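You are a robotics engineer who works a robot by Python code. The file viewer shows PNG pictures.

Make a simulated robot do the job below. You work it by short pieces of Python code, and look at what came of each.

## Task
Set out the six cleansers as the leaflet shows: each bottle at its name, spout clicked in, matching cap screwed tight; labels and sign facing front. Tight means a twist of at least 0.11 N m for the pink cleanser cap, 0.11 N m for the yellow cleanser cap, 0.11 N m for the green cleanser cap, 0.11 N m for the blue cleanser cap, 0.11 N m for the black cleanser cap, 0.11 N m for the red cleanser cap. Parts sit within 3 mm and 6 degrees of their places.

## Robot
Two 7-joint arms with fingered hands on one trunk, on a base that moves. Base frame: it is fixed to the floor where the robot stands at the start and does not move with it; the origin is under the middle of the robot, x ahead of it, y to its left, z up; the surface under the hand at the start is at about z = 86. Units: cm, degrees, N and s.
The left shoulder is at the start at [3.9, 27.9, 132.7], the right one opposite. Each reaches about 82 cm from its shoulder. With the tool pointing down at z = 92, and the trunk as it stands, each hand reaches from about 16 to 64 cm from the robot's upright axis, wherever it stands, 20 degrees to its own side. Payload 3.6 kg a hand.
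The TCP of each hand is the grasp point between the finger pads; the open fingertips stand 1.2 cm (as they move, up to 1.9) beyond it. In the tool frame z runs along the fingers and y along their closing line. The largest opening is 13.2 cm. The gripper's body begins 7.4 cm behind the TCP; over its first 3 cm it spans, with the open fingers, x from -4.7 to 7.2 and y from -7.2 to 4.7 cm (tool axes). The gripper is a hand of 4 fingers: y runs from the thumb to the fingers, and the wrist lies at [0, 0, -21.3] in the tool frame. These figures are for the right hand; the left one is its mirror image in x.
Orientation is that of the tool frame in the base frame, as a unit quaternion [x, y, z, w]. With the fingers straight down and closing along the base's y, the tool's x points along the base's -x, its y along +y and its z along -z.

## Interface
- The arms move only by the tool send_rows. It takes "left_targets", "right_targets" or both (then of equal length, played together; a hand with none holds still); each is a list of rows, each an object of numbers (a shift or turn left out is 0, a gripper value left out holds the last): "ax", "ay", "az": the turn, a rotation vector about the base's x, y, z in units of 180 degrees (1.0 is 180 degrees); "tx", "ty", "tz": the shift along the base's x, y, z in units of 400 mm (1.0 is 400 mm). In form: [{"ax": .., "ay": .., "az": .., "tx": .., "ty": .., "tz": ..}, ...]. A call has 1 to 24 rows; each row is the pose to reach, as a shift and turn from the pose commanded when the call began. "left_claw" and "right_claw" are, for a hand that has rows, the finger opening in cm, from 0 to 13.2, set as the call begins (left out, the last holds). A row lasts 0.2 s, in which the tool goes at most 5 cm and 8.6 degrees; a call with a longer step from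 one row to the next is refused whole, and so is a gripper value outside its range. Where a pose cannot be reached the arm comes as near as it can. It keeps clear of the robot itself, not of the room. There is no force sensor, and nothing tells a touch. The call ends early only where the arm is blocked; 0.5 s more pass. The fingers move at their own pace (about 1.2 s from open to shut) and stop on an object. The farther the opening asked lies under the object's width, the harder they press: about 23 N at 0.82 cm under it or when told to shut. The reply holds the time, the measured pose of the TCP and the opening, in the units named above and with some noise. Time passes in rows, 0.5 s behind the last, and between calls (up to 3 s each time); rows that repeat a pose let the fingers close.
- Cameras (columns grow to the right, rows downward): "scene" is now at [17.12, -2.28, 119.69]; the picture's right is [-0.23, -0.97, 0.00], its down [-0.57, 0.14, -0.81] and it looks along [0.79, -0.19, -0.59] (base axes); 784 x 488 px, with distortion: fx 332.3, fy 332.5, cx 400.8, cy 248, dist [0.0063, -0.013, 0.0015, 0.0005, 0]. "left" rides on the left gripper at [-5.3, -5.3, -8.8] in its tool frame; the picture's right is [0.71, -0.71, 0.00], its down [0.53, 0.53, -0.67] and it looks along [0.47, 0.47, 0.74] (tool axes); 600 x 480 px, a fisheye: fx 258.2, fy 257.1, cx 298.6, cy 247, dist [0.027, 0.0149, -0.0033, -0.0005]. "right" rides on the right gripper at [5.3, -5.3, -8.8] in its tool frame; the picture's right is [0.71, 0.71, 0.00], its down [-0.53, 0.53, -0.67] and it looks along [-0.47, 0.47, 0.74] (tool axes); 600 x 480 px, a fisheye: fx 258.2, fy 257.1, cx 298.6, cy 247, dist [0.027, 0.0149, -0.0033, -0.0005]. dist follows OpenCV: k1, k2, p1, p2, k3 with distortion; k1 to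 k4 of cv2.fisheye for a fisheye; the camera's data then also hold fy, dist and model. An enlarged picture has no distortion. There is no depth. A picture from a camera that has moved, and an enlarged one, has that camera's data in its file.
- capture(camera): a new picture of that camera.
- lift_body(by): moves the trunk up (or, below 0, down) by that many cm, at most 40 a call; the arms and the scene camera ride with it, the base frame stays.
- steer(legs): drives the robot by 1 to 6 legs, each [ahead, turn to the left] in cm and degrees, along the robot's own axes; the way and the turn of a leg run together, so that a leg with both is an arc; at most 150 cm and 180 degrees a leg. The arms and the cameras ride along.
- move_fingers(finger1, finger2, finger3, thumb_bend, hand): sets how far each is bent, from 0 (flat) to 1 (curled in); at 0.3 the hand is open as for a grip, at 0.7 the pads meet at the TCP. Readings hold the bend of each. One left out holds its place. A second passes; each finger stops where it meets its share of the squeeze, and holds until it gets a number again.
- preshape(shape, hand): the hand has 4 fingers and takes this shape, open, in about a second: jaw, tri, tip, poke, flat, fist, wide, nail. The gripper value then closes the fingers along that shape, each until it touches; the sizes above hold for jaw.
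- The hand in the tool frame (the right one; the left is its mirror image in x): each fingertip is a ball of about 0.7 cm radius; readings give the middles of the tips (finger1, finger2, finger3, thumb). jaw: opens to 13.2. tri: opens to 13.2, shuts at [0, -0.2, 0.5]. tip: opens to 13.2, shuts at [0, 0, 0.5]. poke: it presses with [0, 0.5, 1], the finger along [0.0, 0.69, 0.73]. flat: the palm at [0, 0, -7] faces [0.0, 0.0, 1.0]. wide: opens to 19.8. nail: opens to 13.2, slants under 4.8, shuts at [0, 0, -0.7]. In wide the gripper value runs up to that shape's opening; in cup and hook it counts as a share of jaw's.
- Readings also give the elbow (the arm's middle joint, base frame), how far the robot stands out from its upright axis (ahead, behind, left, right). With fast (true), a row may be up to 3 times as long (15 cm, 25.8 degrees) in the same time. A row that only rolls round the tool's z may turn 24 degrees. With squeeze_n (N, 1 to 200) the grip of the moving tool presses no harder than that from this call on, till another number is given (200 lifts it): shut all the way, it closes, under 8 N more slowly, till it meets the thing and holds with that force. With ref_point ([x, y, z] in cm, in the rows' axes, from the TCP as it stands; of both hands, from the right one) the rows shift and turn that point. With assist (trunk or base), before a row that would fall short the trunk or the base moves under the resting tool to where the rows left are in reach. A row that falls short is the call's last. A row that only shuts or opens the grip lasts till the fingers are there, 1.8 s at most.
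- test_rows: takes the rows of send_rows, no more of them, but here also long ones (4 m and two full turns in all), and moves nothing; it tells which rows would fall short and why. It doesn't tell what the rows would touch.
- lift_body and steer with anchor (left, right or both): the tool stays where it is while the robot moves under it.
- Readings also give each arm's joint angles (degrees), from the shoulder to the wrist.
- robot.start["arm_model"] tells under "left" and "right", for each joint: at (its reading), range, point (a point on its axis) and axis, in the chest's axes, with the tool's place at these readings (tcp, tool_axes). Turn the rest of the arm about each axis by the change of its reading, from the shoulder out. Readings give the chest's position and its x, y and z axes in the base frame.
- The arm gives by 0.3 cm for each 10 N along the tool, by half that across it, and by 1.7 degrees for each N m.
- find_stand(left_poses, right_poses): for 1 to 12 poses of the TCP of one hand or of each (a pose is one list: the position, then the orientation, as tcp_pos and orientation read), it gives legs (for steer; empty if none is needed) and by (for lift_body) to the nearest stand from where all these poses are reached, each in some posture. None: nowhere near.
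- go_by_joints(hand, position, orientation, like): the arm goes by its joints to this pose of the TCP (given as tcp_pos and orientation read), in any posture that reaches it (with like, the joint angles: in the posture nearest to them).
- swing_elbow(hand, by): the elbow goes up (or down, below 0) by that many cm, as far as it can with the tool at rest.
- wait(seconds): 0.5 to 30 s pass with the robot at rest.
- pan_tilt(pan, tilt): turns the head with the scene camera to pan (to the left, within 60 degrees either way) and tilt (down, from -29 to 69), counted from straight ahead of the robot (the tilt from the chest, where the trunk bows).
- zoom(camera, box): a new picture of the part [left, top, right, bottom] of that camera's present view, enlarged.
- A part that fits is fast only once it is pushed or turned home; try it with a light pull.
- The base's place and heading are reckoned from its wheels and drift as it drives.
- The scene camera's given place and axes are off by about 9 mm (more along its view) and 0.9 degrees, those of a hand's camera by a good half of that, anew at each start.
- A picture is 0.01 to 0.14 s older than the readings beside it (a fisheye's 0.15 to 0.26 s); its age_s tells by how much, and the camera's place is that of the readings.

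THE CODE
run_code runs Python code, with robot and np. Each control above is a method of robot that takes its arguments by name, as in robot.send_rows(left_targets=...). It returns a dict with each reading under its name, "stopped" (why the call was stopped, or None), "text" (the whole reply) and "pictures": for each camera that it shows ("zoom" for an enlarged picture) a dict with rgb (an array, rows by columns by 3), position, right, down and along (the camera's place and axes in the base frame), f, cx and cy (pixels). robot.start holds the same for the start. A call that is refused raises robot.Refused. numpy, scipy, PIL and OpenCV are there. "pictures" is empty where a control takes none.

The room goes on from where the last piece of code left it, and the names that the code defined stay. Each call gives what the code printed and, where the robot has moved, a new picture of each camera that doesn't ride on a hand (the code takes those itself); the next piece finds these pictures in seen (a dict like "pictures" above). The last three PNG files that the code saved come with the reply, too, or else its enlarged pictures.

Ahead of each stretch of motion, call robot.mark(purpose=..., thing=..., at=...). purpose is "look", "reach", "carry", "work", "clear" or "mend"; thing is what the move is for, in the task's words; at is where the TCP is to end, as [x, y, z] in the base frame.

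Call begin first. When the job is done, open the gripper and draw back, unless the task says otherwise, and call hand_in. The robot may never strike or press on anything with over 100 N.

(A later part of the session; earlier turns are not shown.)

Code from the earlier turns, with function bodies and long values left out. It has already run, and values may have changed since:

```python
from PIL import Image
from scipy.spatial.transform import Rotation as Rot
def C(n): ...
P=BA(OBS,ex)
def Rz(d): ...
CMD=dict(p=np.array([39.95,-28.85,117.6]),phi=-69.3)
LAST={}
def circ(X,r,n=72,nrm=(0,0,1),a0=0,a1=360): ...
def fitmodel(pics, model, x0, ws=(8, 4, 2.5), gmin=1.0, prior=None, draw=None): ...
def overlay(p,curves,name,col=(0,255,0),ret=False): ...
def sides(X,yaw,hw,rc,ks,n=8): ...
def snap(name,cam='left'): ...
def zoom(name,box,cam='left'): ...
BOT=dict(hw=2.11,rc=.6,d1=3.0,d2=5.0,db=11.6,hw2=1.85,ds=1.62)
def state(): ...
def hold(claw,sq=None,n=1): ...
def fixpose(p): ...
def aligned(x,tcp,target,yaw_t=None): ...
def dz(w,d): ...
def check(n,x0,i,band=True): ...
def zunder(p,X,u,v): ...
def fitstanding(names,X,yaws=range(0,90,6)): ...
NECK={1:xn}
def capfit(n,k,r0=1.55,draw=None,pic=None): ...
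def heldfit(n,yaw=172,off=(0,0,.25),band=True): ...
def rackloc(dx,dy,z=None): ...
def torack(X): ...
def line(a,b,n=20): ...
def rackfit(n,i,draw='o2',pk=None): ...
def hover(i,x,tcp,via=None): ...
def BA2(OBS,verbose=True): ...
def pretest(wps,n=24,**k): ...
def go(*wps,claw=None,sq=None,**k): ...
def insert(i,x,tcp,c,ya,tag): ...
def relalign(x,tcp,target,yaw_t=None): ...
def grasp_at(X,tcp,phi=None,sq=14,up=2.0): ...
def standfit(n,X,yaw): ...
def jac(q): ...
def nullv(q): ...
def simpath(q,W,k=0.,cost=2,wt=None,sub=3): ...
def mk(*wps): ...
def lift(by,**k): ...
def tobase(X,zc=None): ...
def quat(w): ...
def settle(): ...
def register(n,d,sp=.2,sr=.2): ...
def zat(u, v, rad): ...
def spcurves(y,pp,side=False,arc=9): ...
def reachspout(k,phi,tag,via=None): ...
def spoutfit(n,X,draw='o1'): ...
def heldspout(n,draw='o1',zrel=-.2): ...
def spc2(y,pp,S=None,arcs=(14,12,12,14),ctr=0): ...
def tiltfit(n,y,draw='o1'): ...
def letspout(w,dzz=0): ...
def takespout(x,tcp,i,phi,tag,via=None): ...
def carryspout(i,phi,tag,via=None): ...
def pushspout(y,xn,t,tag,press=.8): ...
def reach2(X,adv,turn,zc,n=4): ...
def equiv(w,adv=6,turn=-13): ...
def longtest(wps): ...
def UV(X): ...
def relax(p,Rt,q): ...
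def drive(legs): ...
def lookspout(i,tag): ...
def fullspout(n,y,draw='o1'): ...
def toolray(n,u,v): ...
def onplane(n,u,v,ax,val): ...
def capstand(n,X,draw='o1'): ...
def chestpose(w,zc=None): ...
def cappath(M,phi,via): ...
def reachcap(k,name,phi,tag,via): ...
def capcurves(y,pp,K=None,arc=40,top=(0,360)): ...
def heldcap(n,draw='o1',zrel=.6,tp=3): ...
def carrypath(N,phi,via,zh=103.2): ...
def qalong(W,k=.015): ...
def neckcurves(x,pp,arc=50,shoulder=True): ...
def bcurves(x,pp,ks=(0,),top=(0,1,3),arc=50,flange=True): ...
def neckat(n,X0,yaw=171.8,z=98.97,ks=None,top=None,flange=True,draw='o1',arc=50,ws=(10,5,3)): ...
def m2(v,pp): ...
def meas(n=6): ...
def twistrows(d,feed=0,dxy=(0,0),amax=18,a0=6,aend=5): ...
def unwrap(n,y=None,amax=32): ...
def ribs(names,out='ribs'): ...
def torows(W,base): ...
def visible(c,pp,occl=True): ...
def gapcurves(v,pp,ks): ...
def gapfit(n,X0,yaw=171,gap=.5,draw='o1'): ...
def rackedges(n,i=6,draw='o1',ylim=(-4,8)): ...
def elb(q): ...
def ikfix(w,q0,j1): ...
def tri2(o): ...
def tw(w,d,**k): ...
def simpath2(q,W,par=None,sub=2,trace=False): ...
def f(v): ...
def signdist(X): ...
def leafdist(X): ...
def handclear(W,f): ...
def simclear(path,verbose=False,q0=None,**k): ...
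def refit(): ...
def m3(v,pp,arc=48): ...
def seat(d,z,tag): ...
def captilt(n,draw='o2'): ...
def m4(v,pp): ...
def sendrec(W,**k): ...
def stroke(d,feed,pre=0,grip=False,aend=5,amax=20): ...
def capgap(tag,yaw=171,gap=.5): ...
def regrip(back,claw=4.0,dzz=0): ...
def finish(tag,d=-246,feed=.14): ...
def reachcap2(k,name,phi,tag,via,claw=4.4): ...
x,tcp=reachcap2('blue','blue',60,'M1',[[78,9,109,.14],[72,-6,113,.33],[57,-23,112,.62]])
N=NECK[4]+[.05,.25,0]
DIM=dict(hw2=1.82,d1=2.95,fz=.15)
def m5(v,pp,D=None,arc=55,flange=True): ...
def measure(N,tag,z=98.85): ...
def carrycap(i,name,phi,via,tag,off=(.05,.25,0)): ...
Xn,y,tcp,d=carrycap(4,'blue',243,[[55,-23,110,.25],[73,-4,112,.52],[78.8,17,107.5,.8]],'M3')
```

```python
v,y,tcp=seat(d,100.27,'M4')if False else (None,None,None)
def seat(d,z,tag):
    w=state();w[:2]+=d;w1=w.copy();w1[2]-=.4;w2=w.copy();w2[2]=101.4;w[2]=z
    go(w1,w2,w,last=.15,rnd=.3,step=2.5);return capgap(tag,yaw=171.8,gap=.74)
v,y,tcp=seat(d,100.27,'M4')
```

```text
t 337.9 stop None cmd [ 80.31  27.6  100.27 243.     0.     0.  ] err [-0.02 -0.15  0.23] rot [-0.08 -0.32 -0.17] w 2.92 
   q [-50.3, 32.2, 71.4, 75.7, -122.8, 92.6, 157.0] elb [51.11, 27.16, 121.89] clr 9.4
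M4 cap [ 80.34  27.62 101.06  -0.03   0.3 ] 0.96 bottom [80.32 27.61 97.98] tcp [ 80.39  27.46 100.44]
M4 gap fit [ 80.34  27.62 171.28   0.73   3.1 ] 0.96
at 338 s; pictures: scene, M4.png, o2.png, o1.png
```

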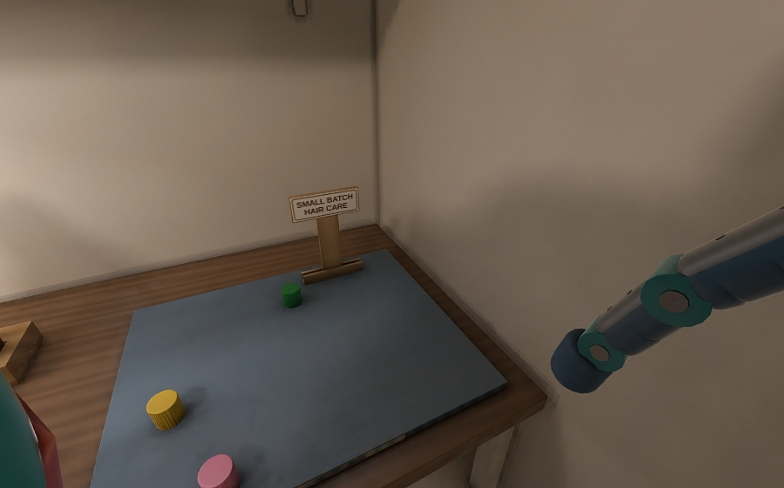

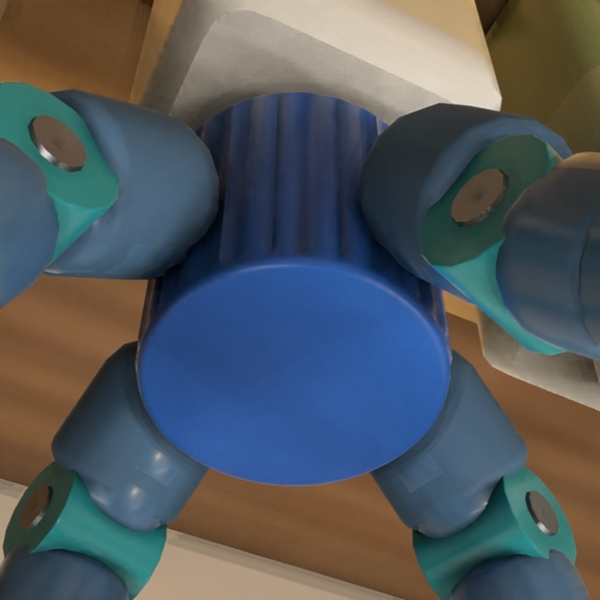

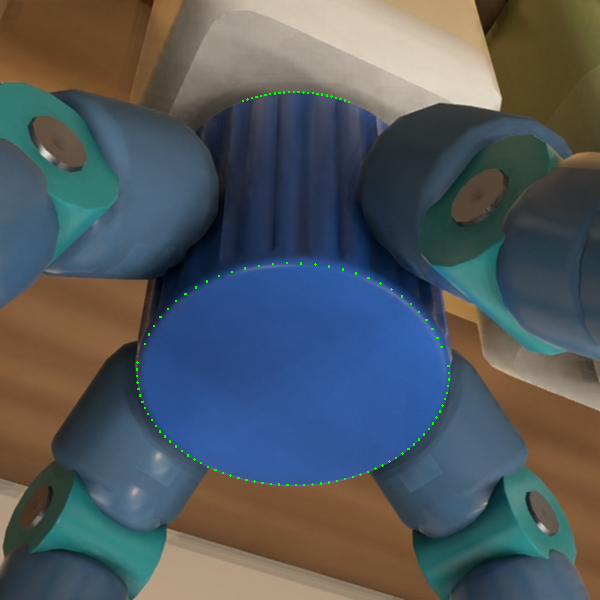

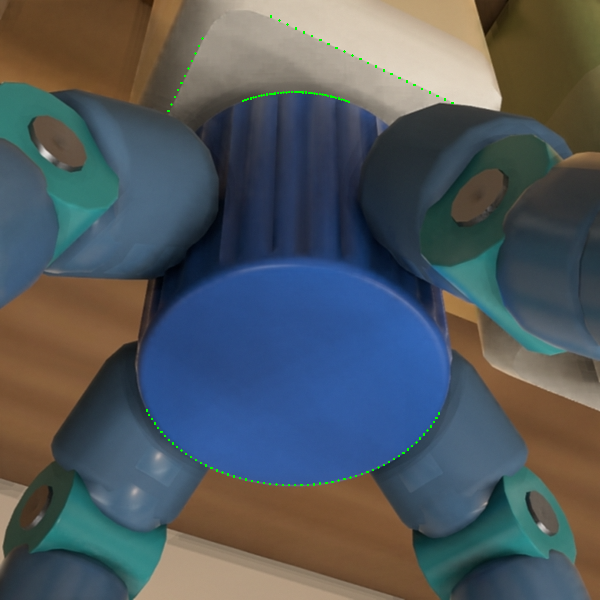

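```python
def stroke(d,feed,pre=0,grip=False,aend=5,amax=20,o=None):
    W=twistrows(d,feed,amax=amax,aend=aend);W[:,2]-=pre;w=state()
    if o is not None:
        o=np.r_[o[:2],0]
        for k in range(len(W)): W[k,:3]+=o-Rz(W[k,3]-w[3]).apply(o)
    if grip: W=np.r_[[w],W]
    return sendrec(W,**(dict(claw=0,sq=12) if grip else {}))
robot.mark(purpose='work',thing='blue cleanser cap',at=[80.3,27.6,99.8])
stroke(-322,.28,pre=.15,o=v[:2]-tcp[:2]);v,y,tcp=capgap('M5',yaw=169.5,gap=.45)
```

```text
t 342.2 stop None cmd [ 80.4   27.67  99.84 -79.     0.     0.  ] err [-0.   -0.05  0.21] rot [ 0.05 -0.48  0.2 ] w 3.11 
   q [-58.6, 36.2, 60.4, 74.7, -111.1, 82.8, -160.5] elb [51.88, 29.14, 125.97] clr 11.4
M5 cap [ 80.32  27.64 100.77  -0.04   0.65] 0.93 bottom [80.28 27.63 97.69] tcp [ 80.45  27.56 100.06]
M5 gap fit [ 80.31  27.63 170.09   0.46   3.09] 0.93
at 342 s; pictures: scene, M5.png, o2.png, o1.png
```

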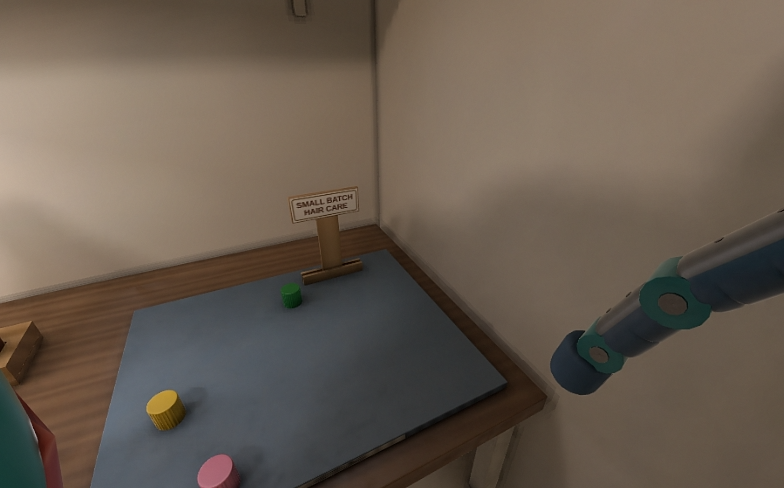

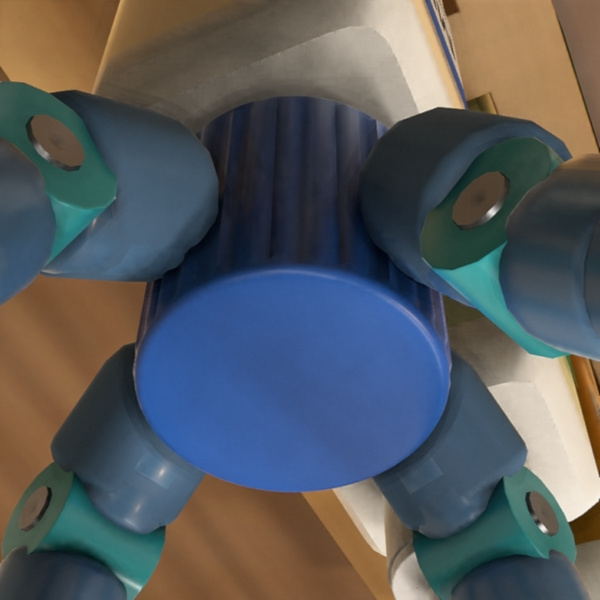

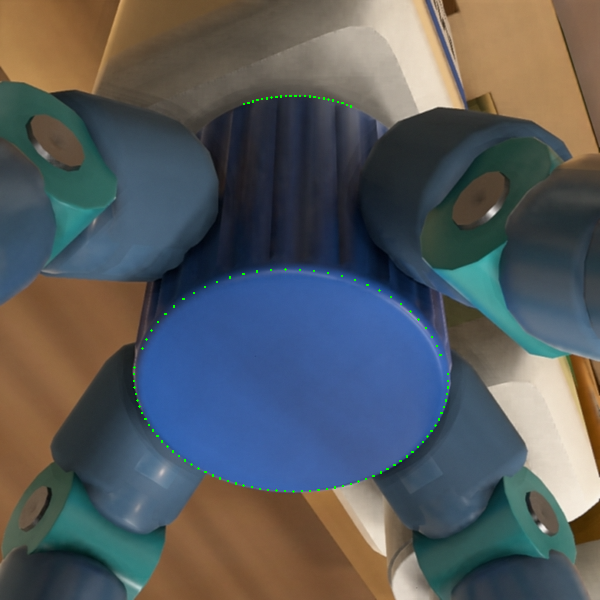

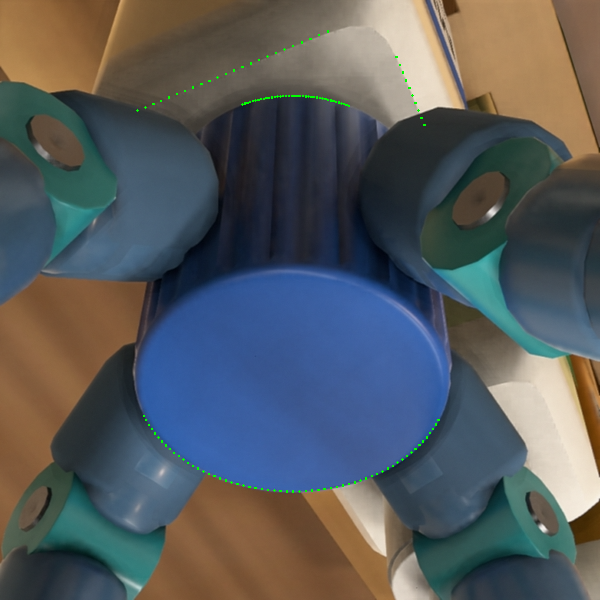

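```python
def regrip(back,claw=4.0,dzz=0,dxy=(0,0)):
    W=twistrows(back,-dzz,amax=23,a0=9,aend=8);W[:,:2]+=np.minimum(1,(np.arange(len(W))+1)/2)[:,None]*np.array(dxy);W=np.r_[[state()],W]
    Q=simpath2(LAST['r']['left_joint angles'],np.r_[[state()],W],trace=True);c=min(elb(q)[1] for q in Q);print('predicted elbow clearance',round(c,1));assert c>6.5
    return sendrec(W,claw=claw)
regrip(255,dzz=.05,dxy=(v[:2]-tcp[:2])*.8);v,y,tcp=capgap('M6',yaw=170,gap=.46)
```

```text
predicted elbow clearance 8.3
t 346.0 stop None cmd [ 80.29  27.73  99.89 176.     0.     0.  ] err [ 0.12 -0.01  0.07] rot [-0.22  0.24  0.22] w 3.97 
   q [-43.2, 30.6, 79.2, 74.7, -132.5, 98.5, 85.2] elb [51.46, 25.05, 119.14] clr 7.6
M6 cap [ 80.44  27.65 100.88  -0.06  -0.36] 0.87 bottom [80.46 27.65 97.8 ] tcp [80.42 27.6  99.91]
M6 gap fit [ 80.5   27.6  175.86   0.45   3.15] 0.94
at 346 s; pictures: scene, M6.png, o2.png, o1.png
```

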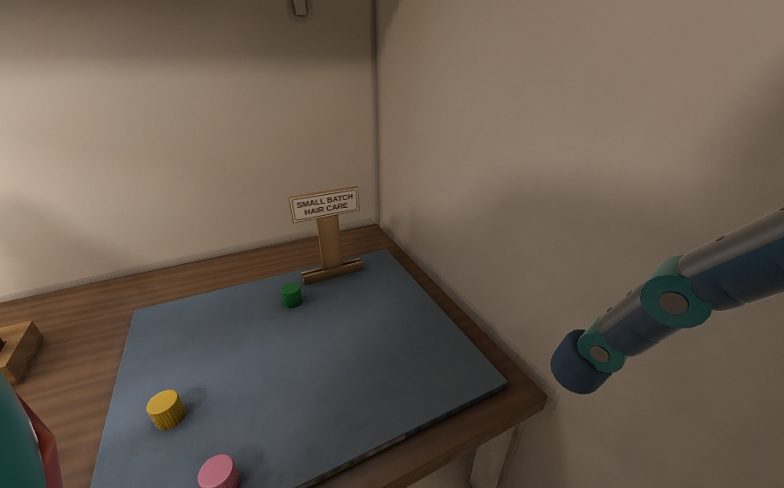

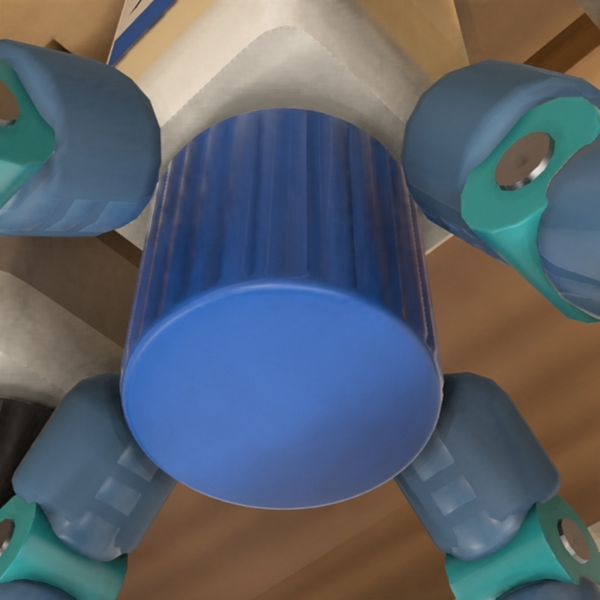

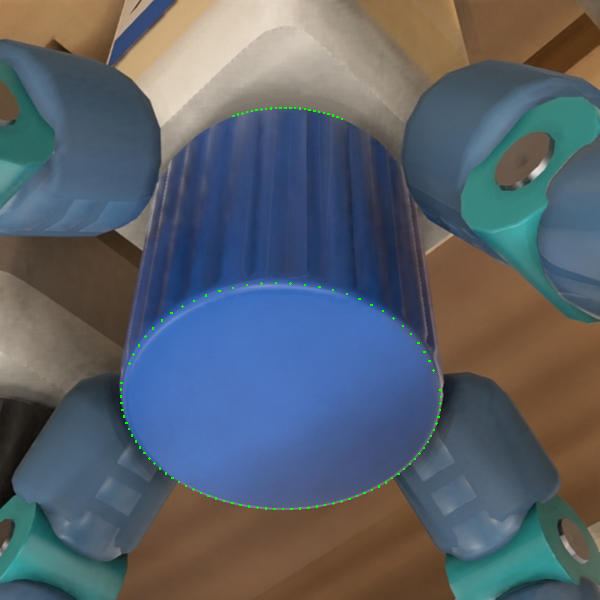

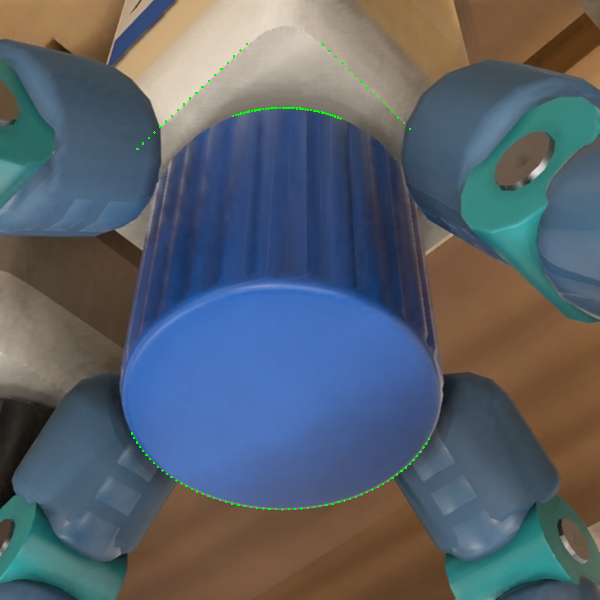

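```python
v=finish('M7',d=-250)
```

```text
t 350.1 stop None cmd [ 80.29  27.73  99.75 -74.     0.     0.  ] err [-0.09  0.15  0.02] rot [-0.02 -0.41  0.74] w 2.67 
   q [-57.7, 35.5, 61.5, 74.7, -112.3, 83.9, -155.4] elb [51.45, 29.17, 125.11] clr 10.8
t 351.0 stop None cmd [ 80.29  27.73  99.75 -83.     0.     0.  ] err [ 0.06 -0.03 -0.04] rot [-0.15 -0.17  0.7 ] w 2.65 
   q [-58.5, 36.2, 60.3, 74.4, -110.8, 82.9, -164.1] elb [51.84, 29.1, 125.46] clr 11.0
M7b cap [ 80.51  27.67 100.62  -0.36   1.51] 0.94 bottom [80.43 27.65 97.54] tcp [80.43 27.65 99.68]
M7b gap fit [ 80.48  27.67 168.58   0.26   3.12] 0.94
at 351 s; pictures: scene, o1.png, pair.png, ribs.png
```

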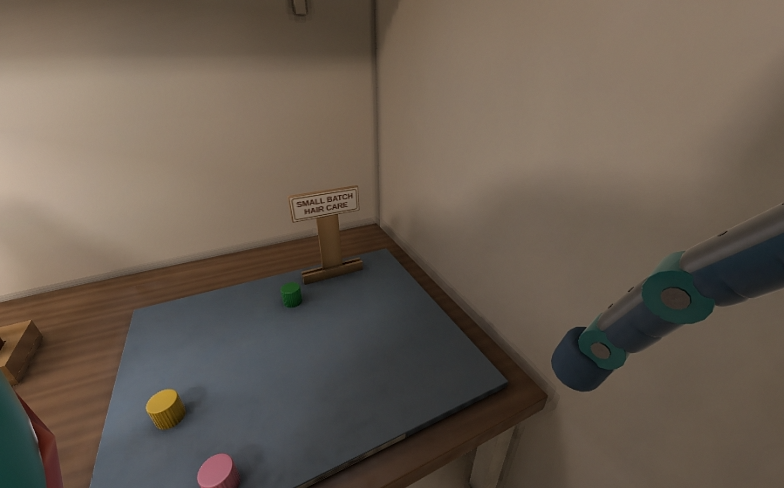

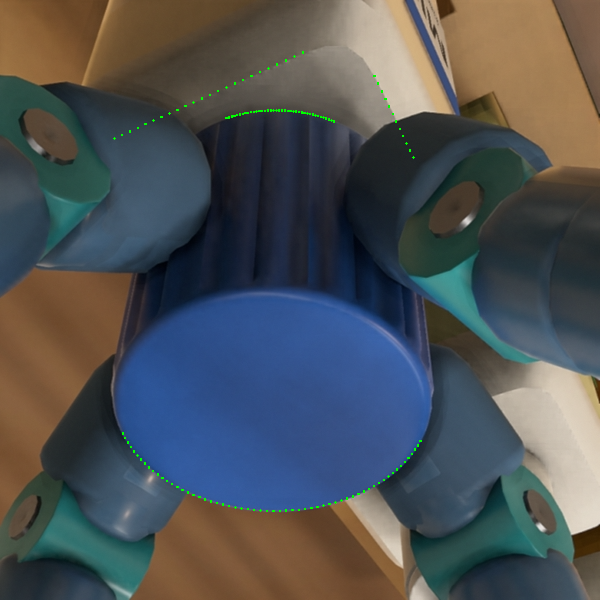

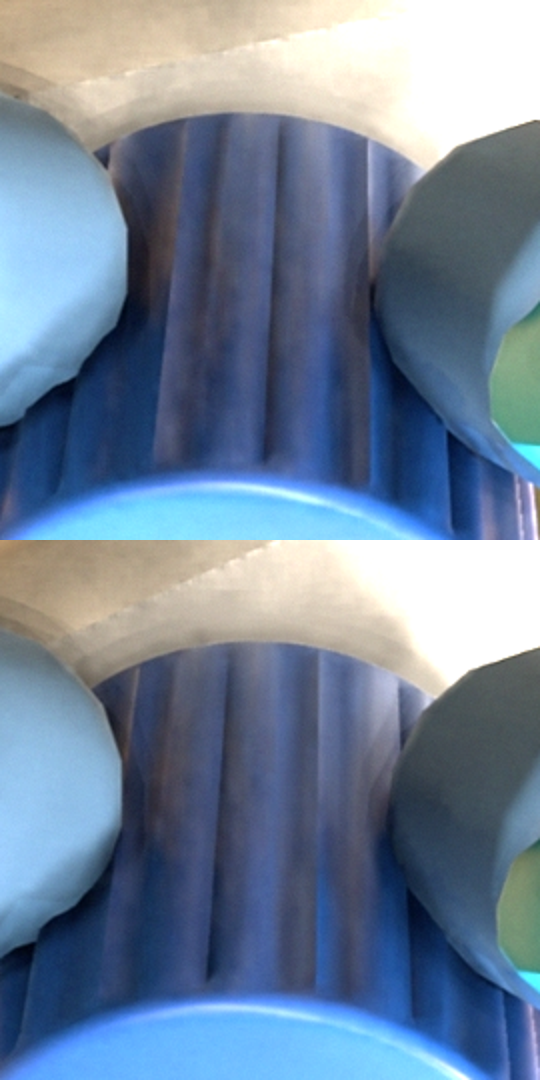

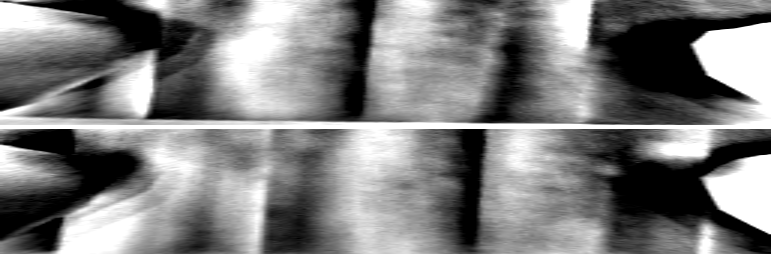

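```python
M=P['green'];print(M,np.linalg.norm(M[:2]-P['sTL'][:2]))
u=(M-P['sTL'])[:2];u/=np.linalg.norm(u);H=np.r_[M[:2]+u*2.2,93.3];c=CMD['p'];f=CMD['phi']
def gpath(phi,via):
    d=phi-f
    return [[c[0],c[1],104.5,f+d*.03]]+[[v[0],v[1],v[2],f+d*v[3]] for v in via]+[[H[0]-.5,H[1]+2.5,H[2]+1.5,phi-d*.04],[*H,phi]]
for via in ([[78.5,13,109,.2],[73,-3,111,.45],[67,-15,104,.72]],[[78.5,13,108,.2],[74,-3,109,.45],[68,-15,103,.72]],[[78.5,13,110,.2],[73,-3,113,.45],[66,-16,107,.72]]):
    path=gpath(96,via);print(simclear(path),pretest(path+[[M[0],M[1],89.5,96]]))
```

```text
[ 68.62 -25.71  90.27] 5.381972154785295
{'n': 26, 'elb': 7.0, 'sign': 0.6, 'leaf': 8.8, 'q': [-4.0, 51.0, -0.0, 96.0, -129.0, 90.0, 92.0], 'j7': 163, 'e': [63.0, 4.0, 117.0]} ('every row is in reach', 26)
{'n': 26, 'elb': 6.2, 'sign': 0.6, 'leaf': 8.8, 'q': [-4.0, 49.0, 1.0, 96.0, -131.0, 91.0, 91.0], 'j7': 163, 'e': [62.0, 4.0, 116.0]} ('every row is in reach', 26)
{'n': 26, 'elb': 8.7, 'sign': 0.6, 'leaf': 8.8, 'q': [-4.0, 55.0, -4.0, 96.0, -126.0, 86.0, 94.0], 'j7': 163, 'e': [64.0, 4.0, 118.0]} ('every row is in reach', 26)
at 351 s; pictures: scene
```

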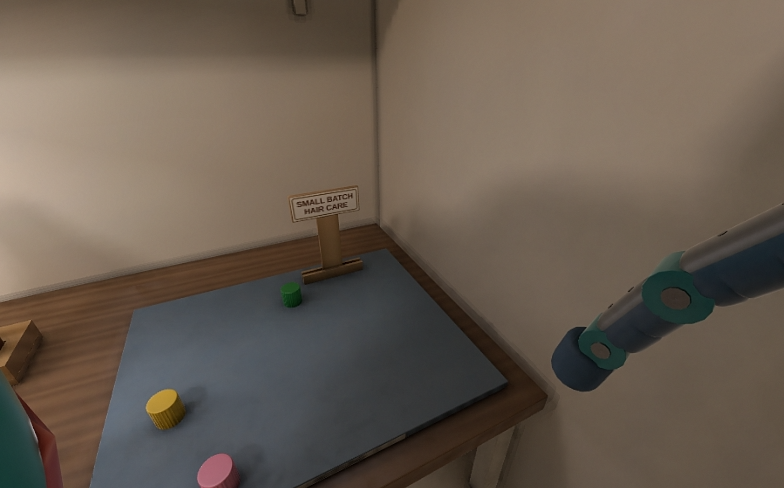

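```python
def gpath(phi,via):
    d=phi-f
    return [[c[0],c[1],104.5,f+d*.03]]+[[v[0],v[1],v[2],f+d*v[3]] for v in via]+[[H[0]-.5,H[1]+1,H[2]+4,phi-d*.05],[*H,phi]]
for via in ([[78.5,13,110,.2],[73,-3,114,.42],[66,-19,110,.7]],[[78.5,13,111,.2],[73,-3,116,.42],[66,-19,113,.68]],[[78.5,13,110,.22],[73,-3,114,.5],[65,-21,111,.78]]):
    path=gpath(96,via);print(simclear(path),pretest(path+[[M[0],M[1],89.5,96]]))
path=gpath(96,[[78.5,13,111,.2],[73,-3,116,.42],[66,-19,113,.68]]);print(simclear(path+[[M[0],M[1],92.5,96],[M[0],M[1],89.6,96]],True))
```

```text
{'n': 26, 'elb': 11.4, 'sign': 0.6, 'leaf': 8.8, 'q': [-3.0, 59.0, -9.0, 96.0, -122.0, 82.0, 97.0], 'j7': 163, 'e': [65.0, 4.0, 120.0]} ('every row is in reach', 26)
{'n': 26, 'elb': 11.7, 'sign': 0.6, 'leaf': 8.8, 'q': [-2.0, 63.0, -14.0, 96.0, -119.0, 78.0, 100.0], 'j7': 163, 'e': [66.0, 4.0, 122.0]} ('every row is in reach', 26)
{'n': 26, 'elb': 11.7, 'sign': 0.6, 'leaf': 8.8, 'q': [-3.0, 62.0, -12.0, 96.0, -120.0, 80.0, 98.0], 'j7': 163, 'e': [66.0, 4.0, 121.0]} ('every row is in reach', 26)
[ 80.  28. 102. -81.] [ -60.   37.   62.   76. -110.   85. -162.] [ 52.  30. 126.] 12.4
[ 80.  26. 105. -75.] [ -61.   37.   66.   82. -110.   90. -152.] [ 51.  30. 127.] 14.4
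[ 80.  23. 107. -67.] [ -60.   37.   67.   89. -111.   95. -138.] [ 52.  30. 127.] 14.8
[ 79.  19. 108. -60.] [ -57.   38.   69.   95. -112.  100. -124.] [ 52.  29. 126.] 14.9
[ 79.  15. 110. -52.] [ -55.   39.   69.  100. -112.  104. -110.] [ 53.  28. 125.] 14.9
[ 78.  12. 111. -45.] [ -53.   41.   69.  105. -111.  107.  -96.] [ 55.  27. 125.] 14.7
[ 77.   9. 112. -37.] [ -51.   43.   68.  109. -110.  109.  -83.] [ 56.  26. 125.] 14.5
[ 76.   6. 113. -30.] [ -50.   45.   67.  113. -108.  111.  -69.] [ 57.  25. 125.] 14.2
[ 75.   3. 114. -22.] [ -48.   48.   65.  115. -106.  112.  -54.] [ 58.  24. 126.] 14.0
[ 74.  -0. 115. -15.] [ -47.   52.   63.  118. -104.  112.  -40.] [ 60.  23. 126.] 14.2
[ 73.  -3. 116.  -7.] [ -45.   56.   60.  119. -101.  111.  -26.] [ 62.  22. 127.] 14.9
[ 72.  -6. 115.   0.] [ -44.   60.   56.  120. -100.  109.  -13.] [ 63.  20. 128.] 15.6
[ 71.  -8. 115.   8.] [-42.  63.  51. 121. -99. 106.  -0.] [ 64.  19. 129.] 16.3
[ 70. -11. 115.  15.] [-39.  67.  46. 122. -99. 104.  12.] [ 65.  17. 129.] 17.3
[ 68. -13. 114.  23.] [-36.  71.  40. 121. -98. 101.  25.] [ 66.  15. 130.] 18.4
[ 67. -16. 114.  30.] [-31.  75.  33. 121. -97.  98.  36.] [ 68.  13. 131.] 19.6
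[ 66. -18. 113.  38.] [-26.  79.  26. 120. -97.  94.  47.] [ 68.  11. 132.] 20.5
[ 66. -20. 111.  45.] [-22.  80.  18. 118. -99.  91.  56.] [ 69.   9. 132.] 20.7
[ 66. -20. 108.  53.] [ -19.   79.   12.  116. -101.   88.   63.] [ 69.   9. 131.] 20.1
[ 66. -21. 106.  60.] [ -16.   78.    6.  114. -104.   86.   70.] [ 69.   8. 130.] 19.1
[ 66. -22. 104.  68.] [ -12.   75.    1.  112. -107.   85.   77.] [ 68.   7. 128.] 17.9
[ 66. -22. 101.  75.] [  -9.   73.   -4.  109. -110.   83.   84.] [ 68.   6. 127.] 16.5
[ 66. -23.  99.  83.] [  -7.   70.   -7.  105. -113.   82.   90.] [ 67.   6. 125.] 15.2
[ 67. -24.  96.  90.] [  -4.   66.  -11.  101. -116.   81.   96.] [ 67.   5. 123.] 13.9
[ 68. -25.  93.  96.] [  -1.   62.  -14.   93. -119.   79.   98.] [ 66.   3. 121.] 13.2
[ 69. -26.  91.  96.] [   2.   60.  -16.   87. -120.   76.   94.] [ 65.   2. 120.] 13.3
[ 69. -26.  90.  96.] [   3.   59.  -18.   85. -120.   75.   94.] [ 65.   2. 120.] 13.1
{'n': 27, 'elb': 11.7, 'sign': -1.6, 'leaf': 8.8, 'q': [3.0, 59.0, -18.0, 85.0, -120.0, 75.0, 94.0], 'j7': 163, 'e': [65.0, 2.0, 120.0]}
at 351 s; pictures: scene
```

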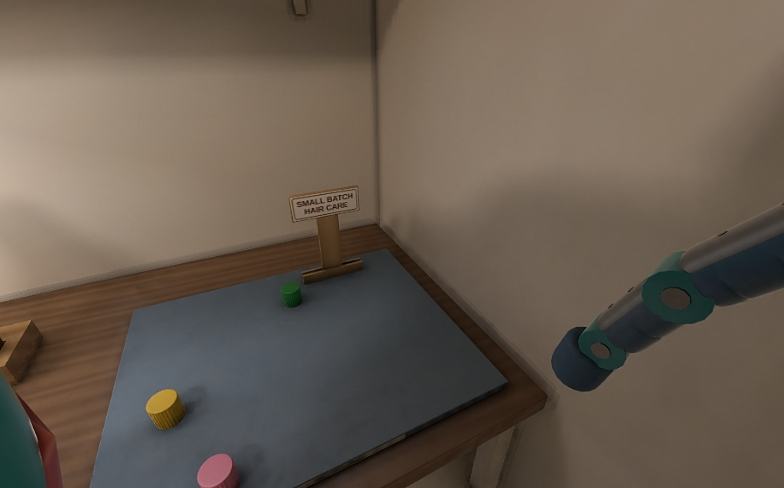

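```python
path=gpath(96,[[78.5,13,110,.2],[73,-3,114,.42],[66,-19,110,.7]])
robot.mark(purpose='clear',thing='blue cleanser cap',at=[80.3,27.7,104.5]);hold(4.3)
robot.mark(purpose='reach',thing='green cleanser cap',at=[float(M[0]),float(M[1]),89.7]);go(*path);settle()
snap('N0');zoom('N1',[200,120,400,320],cam='scene')
```

```text
t 352.2 stop None cmd [ 80.29  27.73  99.75 -83.     0.     0.  ] err [ 0.1  -0.01  0.  ] rot [-0.15 -0.17  0.22] w 4.33 
   q [-58.6, 36.2, 60.3, 74.4, -110.8, 82.9, -164.7] elb [51.84, 29.1, 125.46] clr 11.1
t 357.3 stop None cmd [ 66.92 -24.31  93.3   96.     0.     0.  ] err [-0.09 -0.04 -0.09] rot [0.71 0.44 0.16] w 4.29 
   q [-4.3, 55.1, -4.4, 95.8, -125.3, 86.2, 94.8] elb [63.77, 4.32, 118.54] clr 9.9
settled err [-0.08  0.04  0.01] w 4.29
at 358 s; pictures: scene, N0.png, N1.png
```

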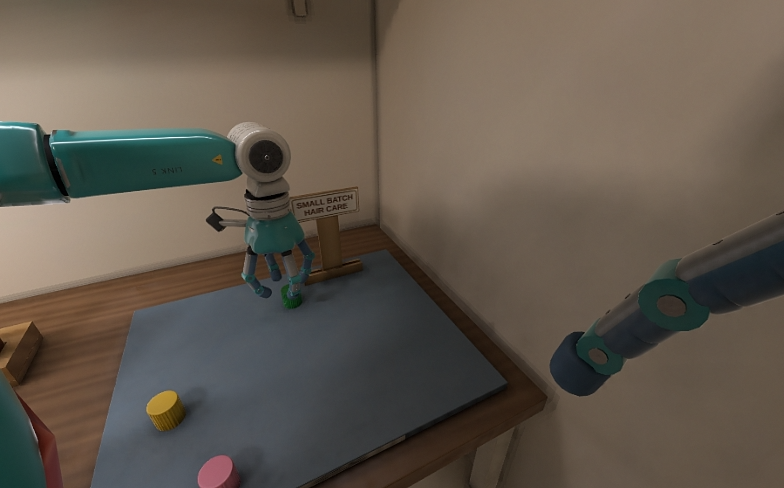

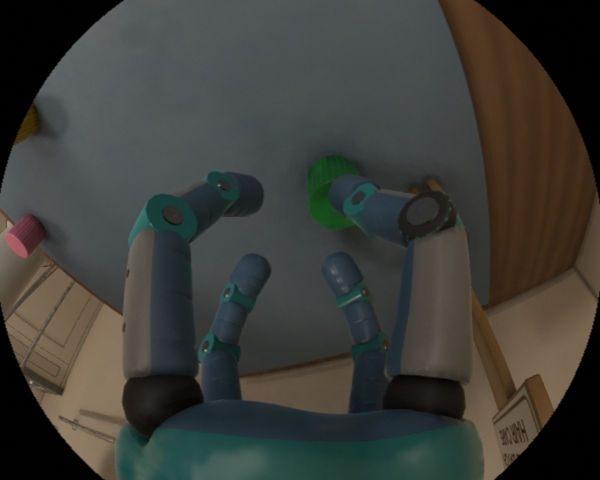

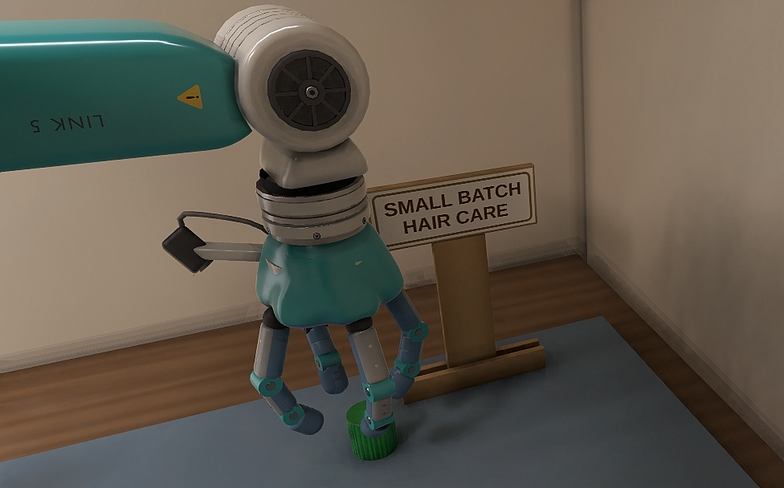

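```python
zoom('N2',[232,170,332,270],cam='scene');p=C('N2');T=CMD['p']
cs=[circ(T+[0,0,h],r_,90) for h,r_ in ((7.4,4.7),(11.4,3.6),(14.5,3.6))]+[line(P['sTL'],P['sTL']-[0,0,4.5],10)]
overlay(p,cs,'o1');zoom('N3',[440,330,580,470]);p=C('N3');overlay(p,[line(P['sTL'],P['sTL']-[0,0,4.5],20),line(P['sTL']-[0,0,4.5],P['sBR'],20)],'o2')
zoom('N4',[280,135,400,255]);x,tcp=capstand('N4',M,draw='o3')
```

```text
cap [ 68.81 -25.57  90.53] 0.65 d [ 1.92 -1.19 -2.81]
at 358 s; pictures: o2.png, N4.png, o3.png
```

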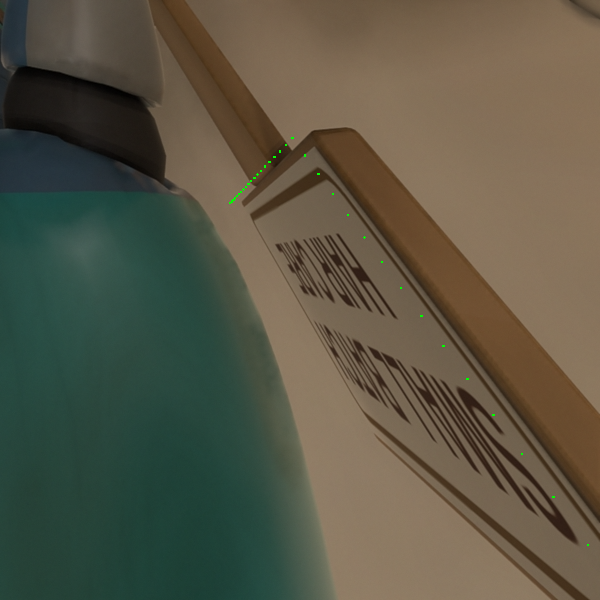

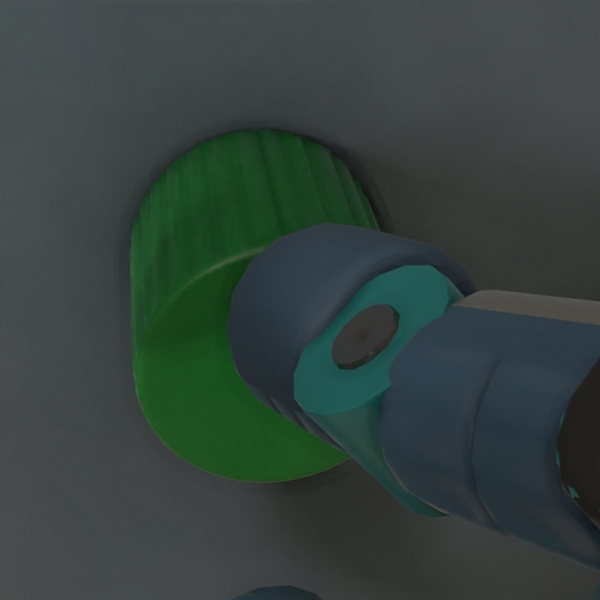

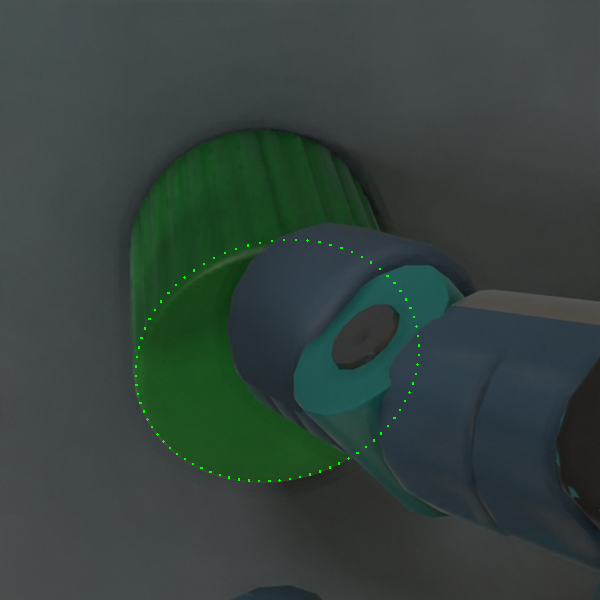

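View o1.png

```text
The path o1.png is not an absolute path, it should start with `/`. Maybe you meant /o1.png?
```

```python
p=C('N4')
def mg(v,pp):
    X=np.r_[v[:2],v[2]];b=np.degrees(np.arctan2(*(pp['position']-X)[1::-1]))
    return [circ(X,1.59,60,a0=b+60,a1=b+175),circ(X-[0,0,3.08],1.62,50,a0=b-45,a1=b+60)]
for sgn in (1,):
    v,i=fitmodel([p],mg,[68.7,-25.7,90.3],ws=(12,6,3),gmin=.3,prior=[9,9,.1],draw='o2');print(v,i,v-p['tcp'])
Image.open('o1.png').save('o1.png')
```

```text
[ 68.75 -25.67  90.38] 0.78 [ 1.86 -1.29 -2.97]
at 358 s; pictures: o2.png, o1.png
```

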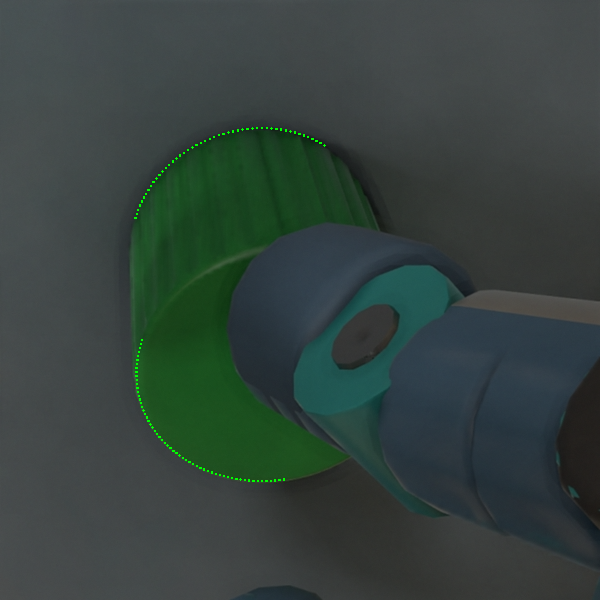

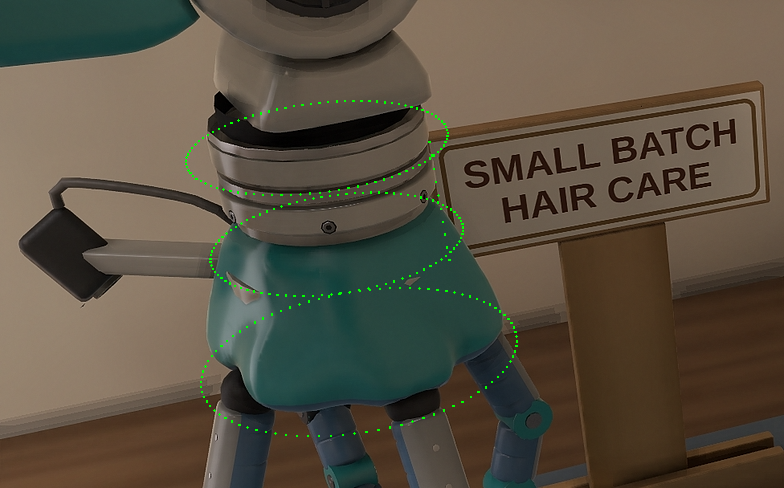

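```python
X=np.array([68.75,-25.67,89.72]);tcp=C('N4')['tcp'];w=state();w[:3]=X+.7*(CMD['p']-tcp)
go(dz(w,3.1),w,last=.2,rnd=.8,step=2.5);hold(0,12);zoom('N5',[235,165,365,305]);y=captilt('N5')
```

```text
t 359.1 stop None cmd [ 68.77 -25.62  89.69  96.     0.     0.  ] err [-0.17 -0.18 -0.09] rot [0.55 0.27 0.  ] w 4.29 
   q [0.6, 52.4, -8.0, 84.4, -127.1, 81.4, 89.2] elb [63.14, 1.88, 117.48] clr 11.2
t 360.5 stop None cmd [ 68.77 -25.62  89.69  96.     0.     0.  ] err [-0.17 -0.15 -0.08] rot [0.55 0.27 0.  ] w 2.67 
   q [0.6, 52.4, -7.9, 84.5, -127.1, 81.4, 89.3] elb [63.14, 1.88, 117.48] clr 11.2
N5 cap [ 68.67 -25.84  90.41   0.73  -1.06] 0.89 bottom [ 68.73 -25.8   87.33] tcp [ 68.7  -25.81  89.68]
at 361 s; pictures: scene, N5.png, o2.png
```

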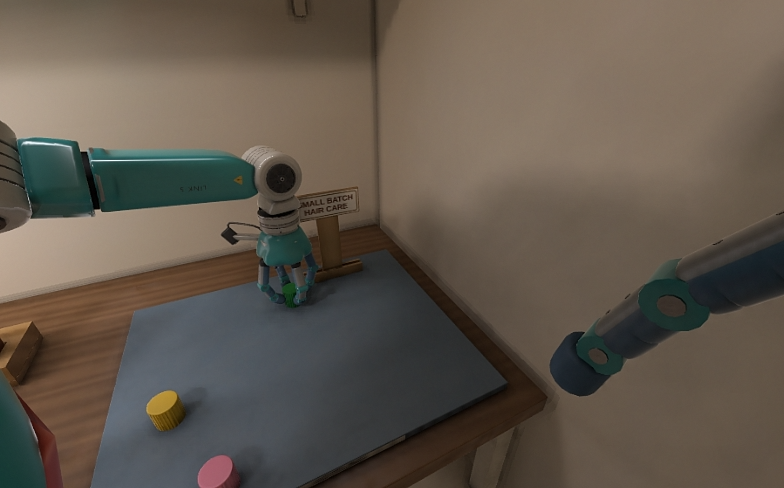

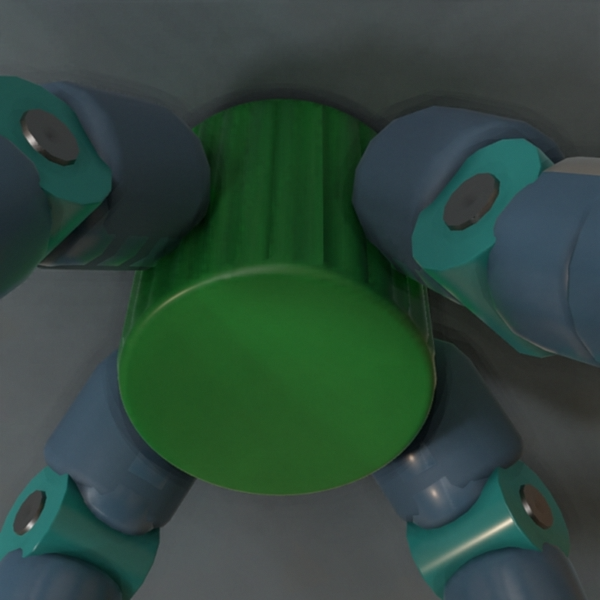

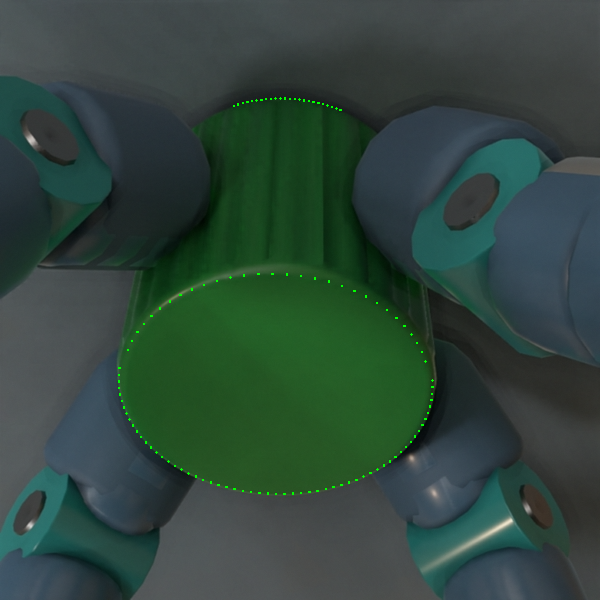

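```python
def carrypath(N,phi,via,zh=103.3,first=None):
    c=CMD['p'];f=CMD['phi'];d=phi-f
    return [[c[0],c[1],95,f+d*.04] if first is None else [*first,f+d*.01]]+[[v[0],v[1],v[2],f+d*v[3]] for v in via]+[[N[0],N[1],105.5,phi-d*.02],[N[0],N[1],zh,phi]]
N=NECK[3]+[.05,.3,0]
for phi in (250,256):
  for via in ([[65.5,-21,102,.13],[69,-10,111,.35],[76,5,111,.58],[80,24,107,.85]],[[65.5,-22,104,.13],[68,-12,112,.32],[76,5,112,.58],[80,24,107,.85]]):
    path=carrypath(N,phi,via,first=[67.6,-24.6,93]);print(phi,simclear(path),pretest(path))
simclear(path,True)
```

```text
250 {'n': 23, 'elb': 10.5, 'sign': -1.7, 'leaf': 5.6, 'q': [-53.0, 37.0, 77.0, 64.0, -122.0, 94.0, 154.0], 'j7': 154, 'e': [53.0, 28.0, 124.0]} ('every row is in reach', 23)
250 {'n': 23, 'elb': 10.7, 'sign': -1.7, 'leaf': 5.7, 'q': [-53.0, 37.0, 77.0, 64.0, -122.0, 94.0, 154.0], 'j7': 154, 'e': [53.0, 28.0, 124.0]} ('every row is in reach', 23)
256 {'n': 23, 'elb': 10.5, 'sign': -1.7, 'leaf': 5.8, 'q': [-52.0, 37.0, 78.0, 64.0, -123.0, 94.0, 159.0], 'j7': 159, 'e': [53.0, 28.0, 124.0]} ('every row is in reach', 23)
256 {'n': 24, 'elb': 10.7, 'sign': -1.7, 'leaf': 5.9, 'q': [-52.0, 37.0, 78.0, 64.0, -123.0, 94.0, 159.0], 'j7': 159, 'e': [53.0, 28.0, 124.0]} ('every row is in reach', 24)
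[ 68. -25.  91.  97.] [  -1.   54.   -7.   89. -126.   83.   93.] [ 64.   3. 118.] 10.7
[ 67. -24.  95. 101.] [  -4.   58.   -4.   98. -123.   86.  101.] [ 65.   5. 120.] 10.8
[ 66. -23.  99. 108.] [  -7.   62.   -0.  105. -119.   90.  112.] [ 66.   6. 122.] 11.8
[ 66. -22. 103. 116.] [ -10.   65.    5.  112. -115.   94.  123.] [ 67.   7. 124.] 13.2
[ 66. -20. 106. 123.] [ -16.   68.   12.  116. -111.   95.  130.] [ 67.   9. 125.] 14.3
[ 67. -17. 108. 131.] [ -23.   68.   20.  119. -108.   96.  136.] [ 67.  11. 127.] 15.2
[ 67. -15. 110. 138.] [ -29.   67.   29.  121. -106.   98.  142.] [ 66.  14. 127.] 15.6
[ 68. -12. 111. 146.] [ -35.   65.   37.  123. -104.  101.  146.] [ 65.  16. 128.] 15.6
[ 69. -10. 112. 153.] [ -39.   62.   43.  123. -104.  103.  148.] [ 64.  18. 128.] 15.2
[ 71.  -7. 112. 161.] [ -44.   58.   48.  122. -104.  103.  150.] [ 62.  21. 127.] 14.9
[ 72.  -3. 112. 168.] [ -47.   55.   53.  121. -105.  103.  151.] [ 61.  23. 127.] 15.0
[ 73.  -0. 112. 176.] [ -50.   52.   56.  118. -105.  104.  151.] [ 59.  24. 127.] 15.3
[ 75.   3. 112. 183.] [ -52.   49.   60.  115. -106.  104.  152.] [ 58.  25. 127.] 15.6
[ 76.   6. 112. 191.] [ -53.   46.   62.  112. -107.  104.  153.] [ 57.  26. 127.] 15.6
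[ 77.   9. 111. 198.] [ -54.   43.   65.  109. -109.  104.  154.] [ 55.  27. 126.] 15.4
[ 78.  12. 110. 205.] [ -55.   40.   66.  106. -111.  104.  154.] [ 54.  28. 126.] 15.0
[ 78.  16. 109. 213.] [ -55.   38.   68.  101. -113.  103.  155.] [ 53.  28. 125.] 14.6
[ 79.  19. 108. 220.] [ -55.   36.   70.   96. -114.  102.  155.] [ 52.  29. 125.] 14.2
[ 80.  22. 107. 228.] [ -55.   35.   72.   91. -116.  101.  156.] [ 52.  29. 124.] 13.7
[ 80.  26. 107. 235.] [ -54.   35.   74.   84. -118.  100.  157.] [ 52.  29. 124.] 13.5
[ 81.  29. 106. 243.] [ -54.   35.   76.   77. -119.   99.  157.] [ 52.  29. 125.] 13.4
[ 81.  32. 106. 250.] [ -54.   36.   78.   70. -121.   97.  157.] [ 52.  28. 125.] 13.3
[ 81.  34. 105. 254.] [ -53.   37.   78.   65. -122.   95.  158.] [ 53.  28. 125.] 12.8
[ 81.  34. 103. 256.] [ -52.   37.   78.   64. -123.   94.  159.] [ 53.  28. 124.] 11.9
at 361 s; pictures: scene
```

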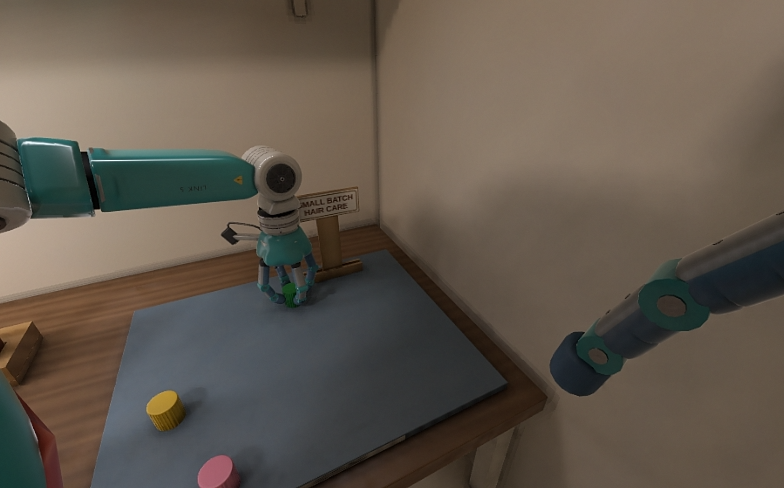

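```python
def carrycap(i,name,phi,via,tag,off=(.05,.25,0),first=None):
    N=NECK[i]+off;path=carrypath(N,phi,via,zh=103.3,first=first);s=simclear(path);t=pretest(path);print(s,t);assert t[0].startswith('every') and s['elb']>8.5 and s['j7']<170
    robot.mark(purpose='carry',thing=name+' cleanser cap',at=[float(N[0]),float(N[1]),100.3])
    go(*path);settle();return measure(N,tag)
Xn,y,tcp,d=carrycap(3,'green',256,[[65.5,-21,102,.13],[69,-10,111,.35],[76,5,111,.58],[80,24,107,.85]],'N6',off=(.08,.4,0),first=[67.6,-24.6,93])
```

```text
{'n': 23, 'elb': 10.5, 'sign': -1.7, 'leaf': 5.8, 'q': [-52.0, 37.0, 78.0, 63.0, -123.0, 94.0, 159.0], 'j7': 159, 'e': [53.0, 28.0, 124.0]} ('every row is in reach', 23)
t 365.6 stop None cmd [ 81.19  33.67 103.3  256.     0.     0.  ] err [-0.12 -0.08 -0.04] rot [-0.09 -0.07  0.35] w 2.67 
   q [-52.3, 36.3, 78.4, 63.3, -122.8, 94.0, 159.1] elb [53.05, 27.72, 124.17] clr 11.9
settled err [-0.13 -0.08 -0.06] w 2.67
N6a cap [ 81.15  33.61 103.89   0.11   0.54] 0.86 bottom [ 81.13  33.61 100.82] tcp [ 81.13  33.58 103.14]
neck [ 81.05  33.67 171.24] 0.83 free z [ 81.07  33.69  98.79 171.37] 0.84 neck-cap [-0.08  0.06]
at 366 s; pictures: scene, o2.png, N6b.png, o1.png
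```

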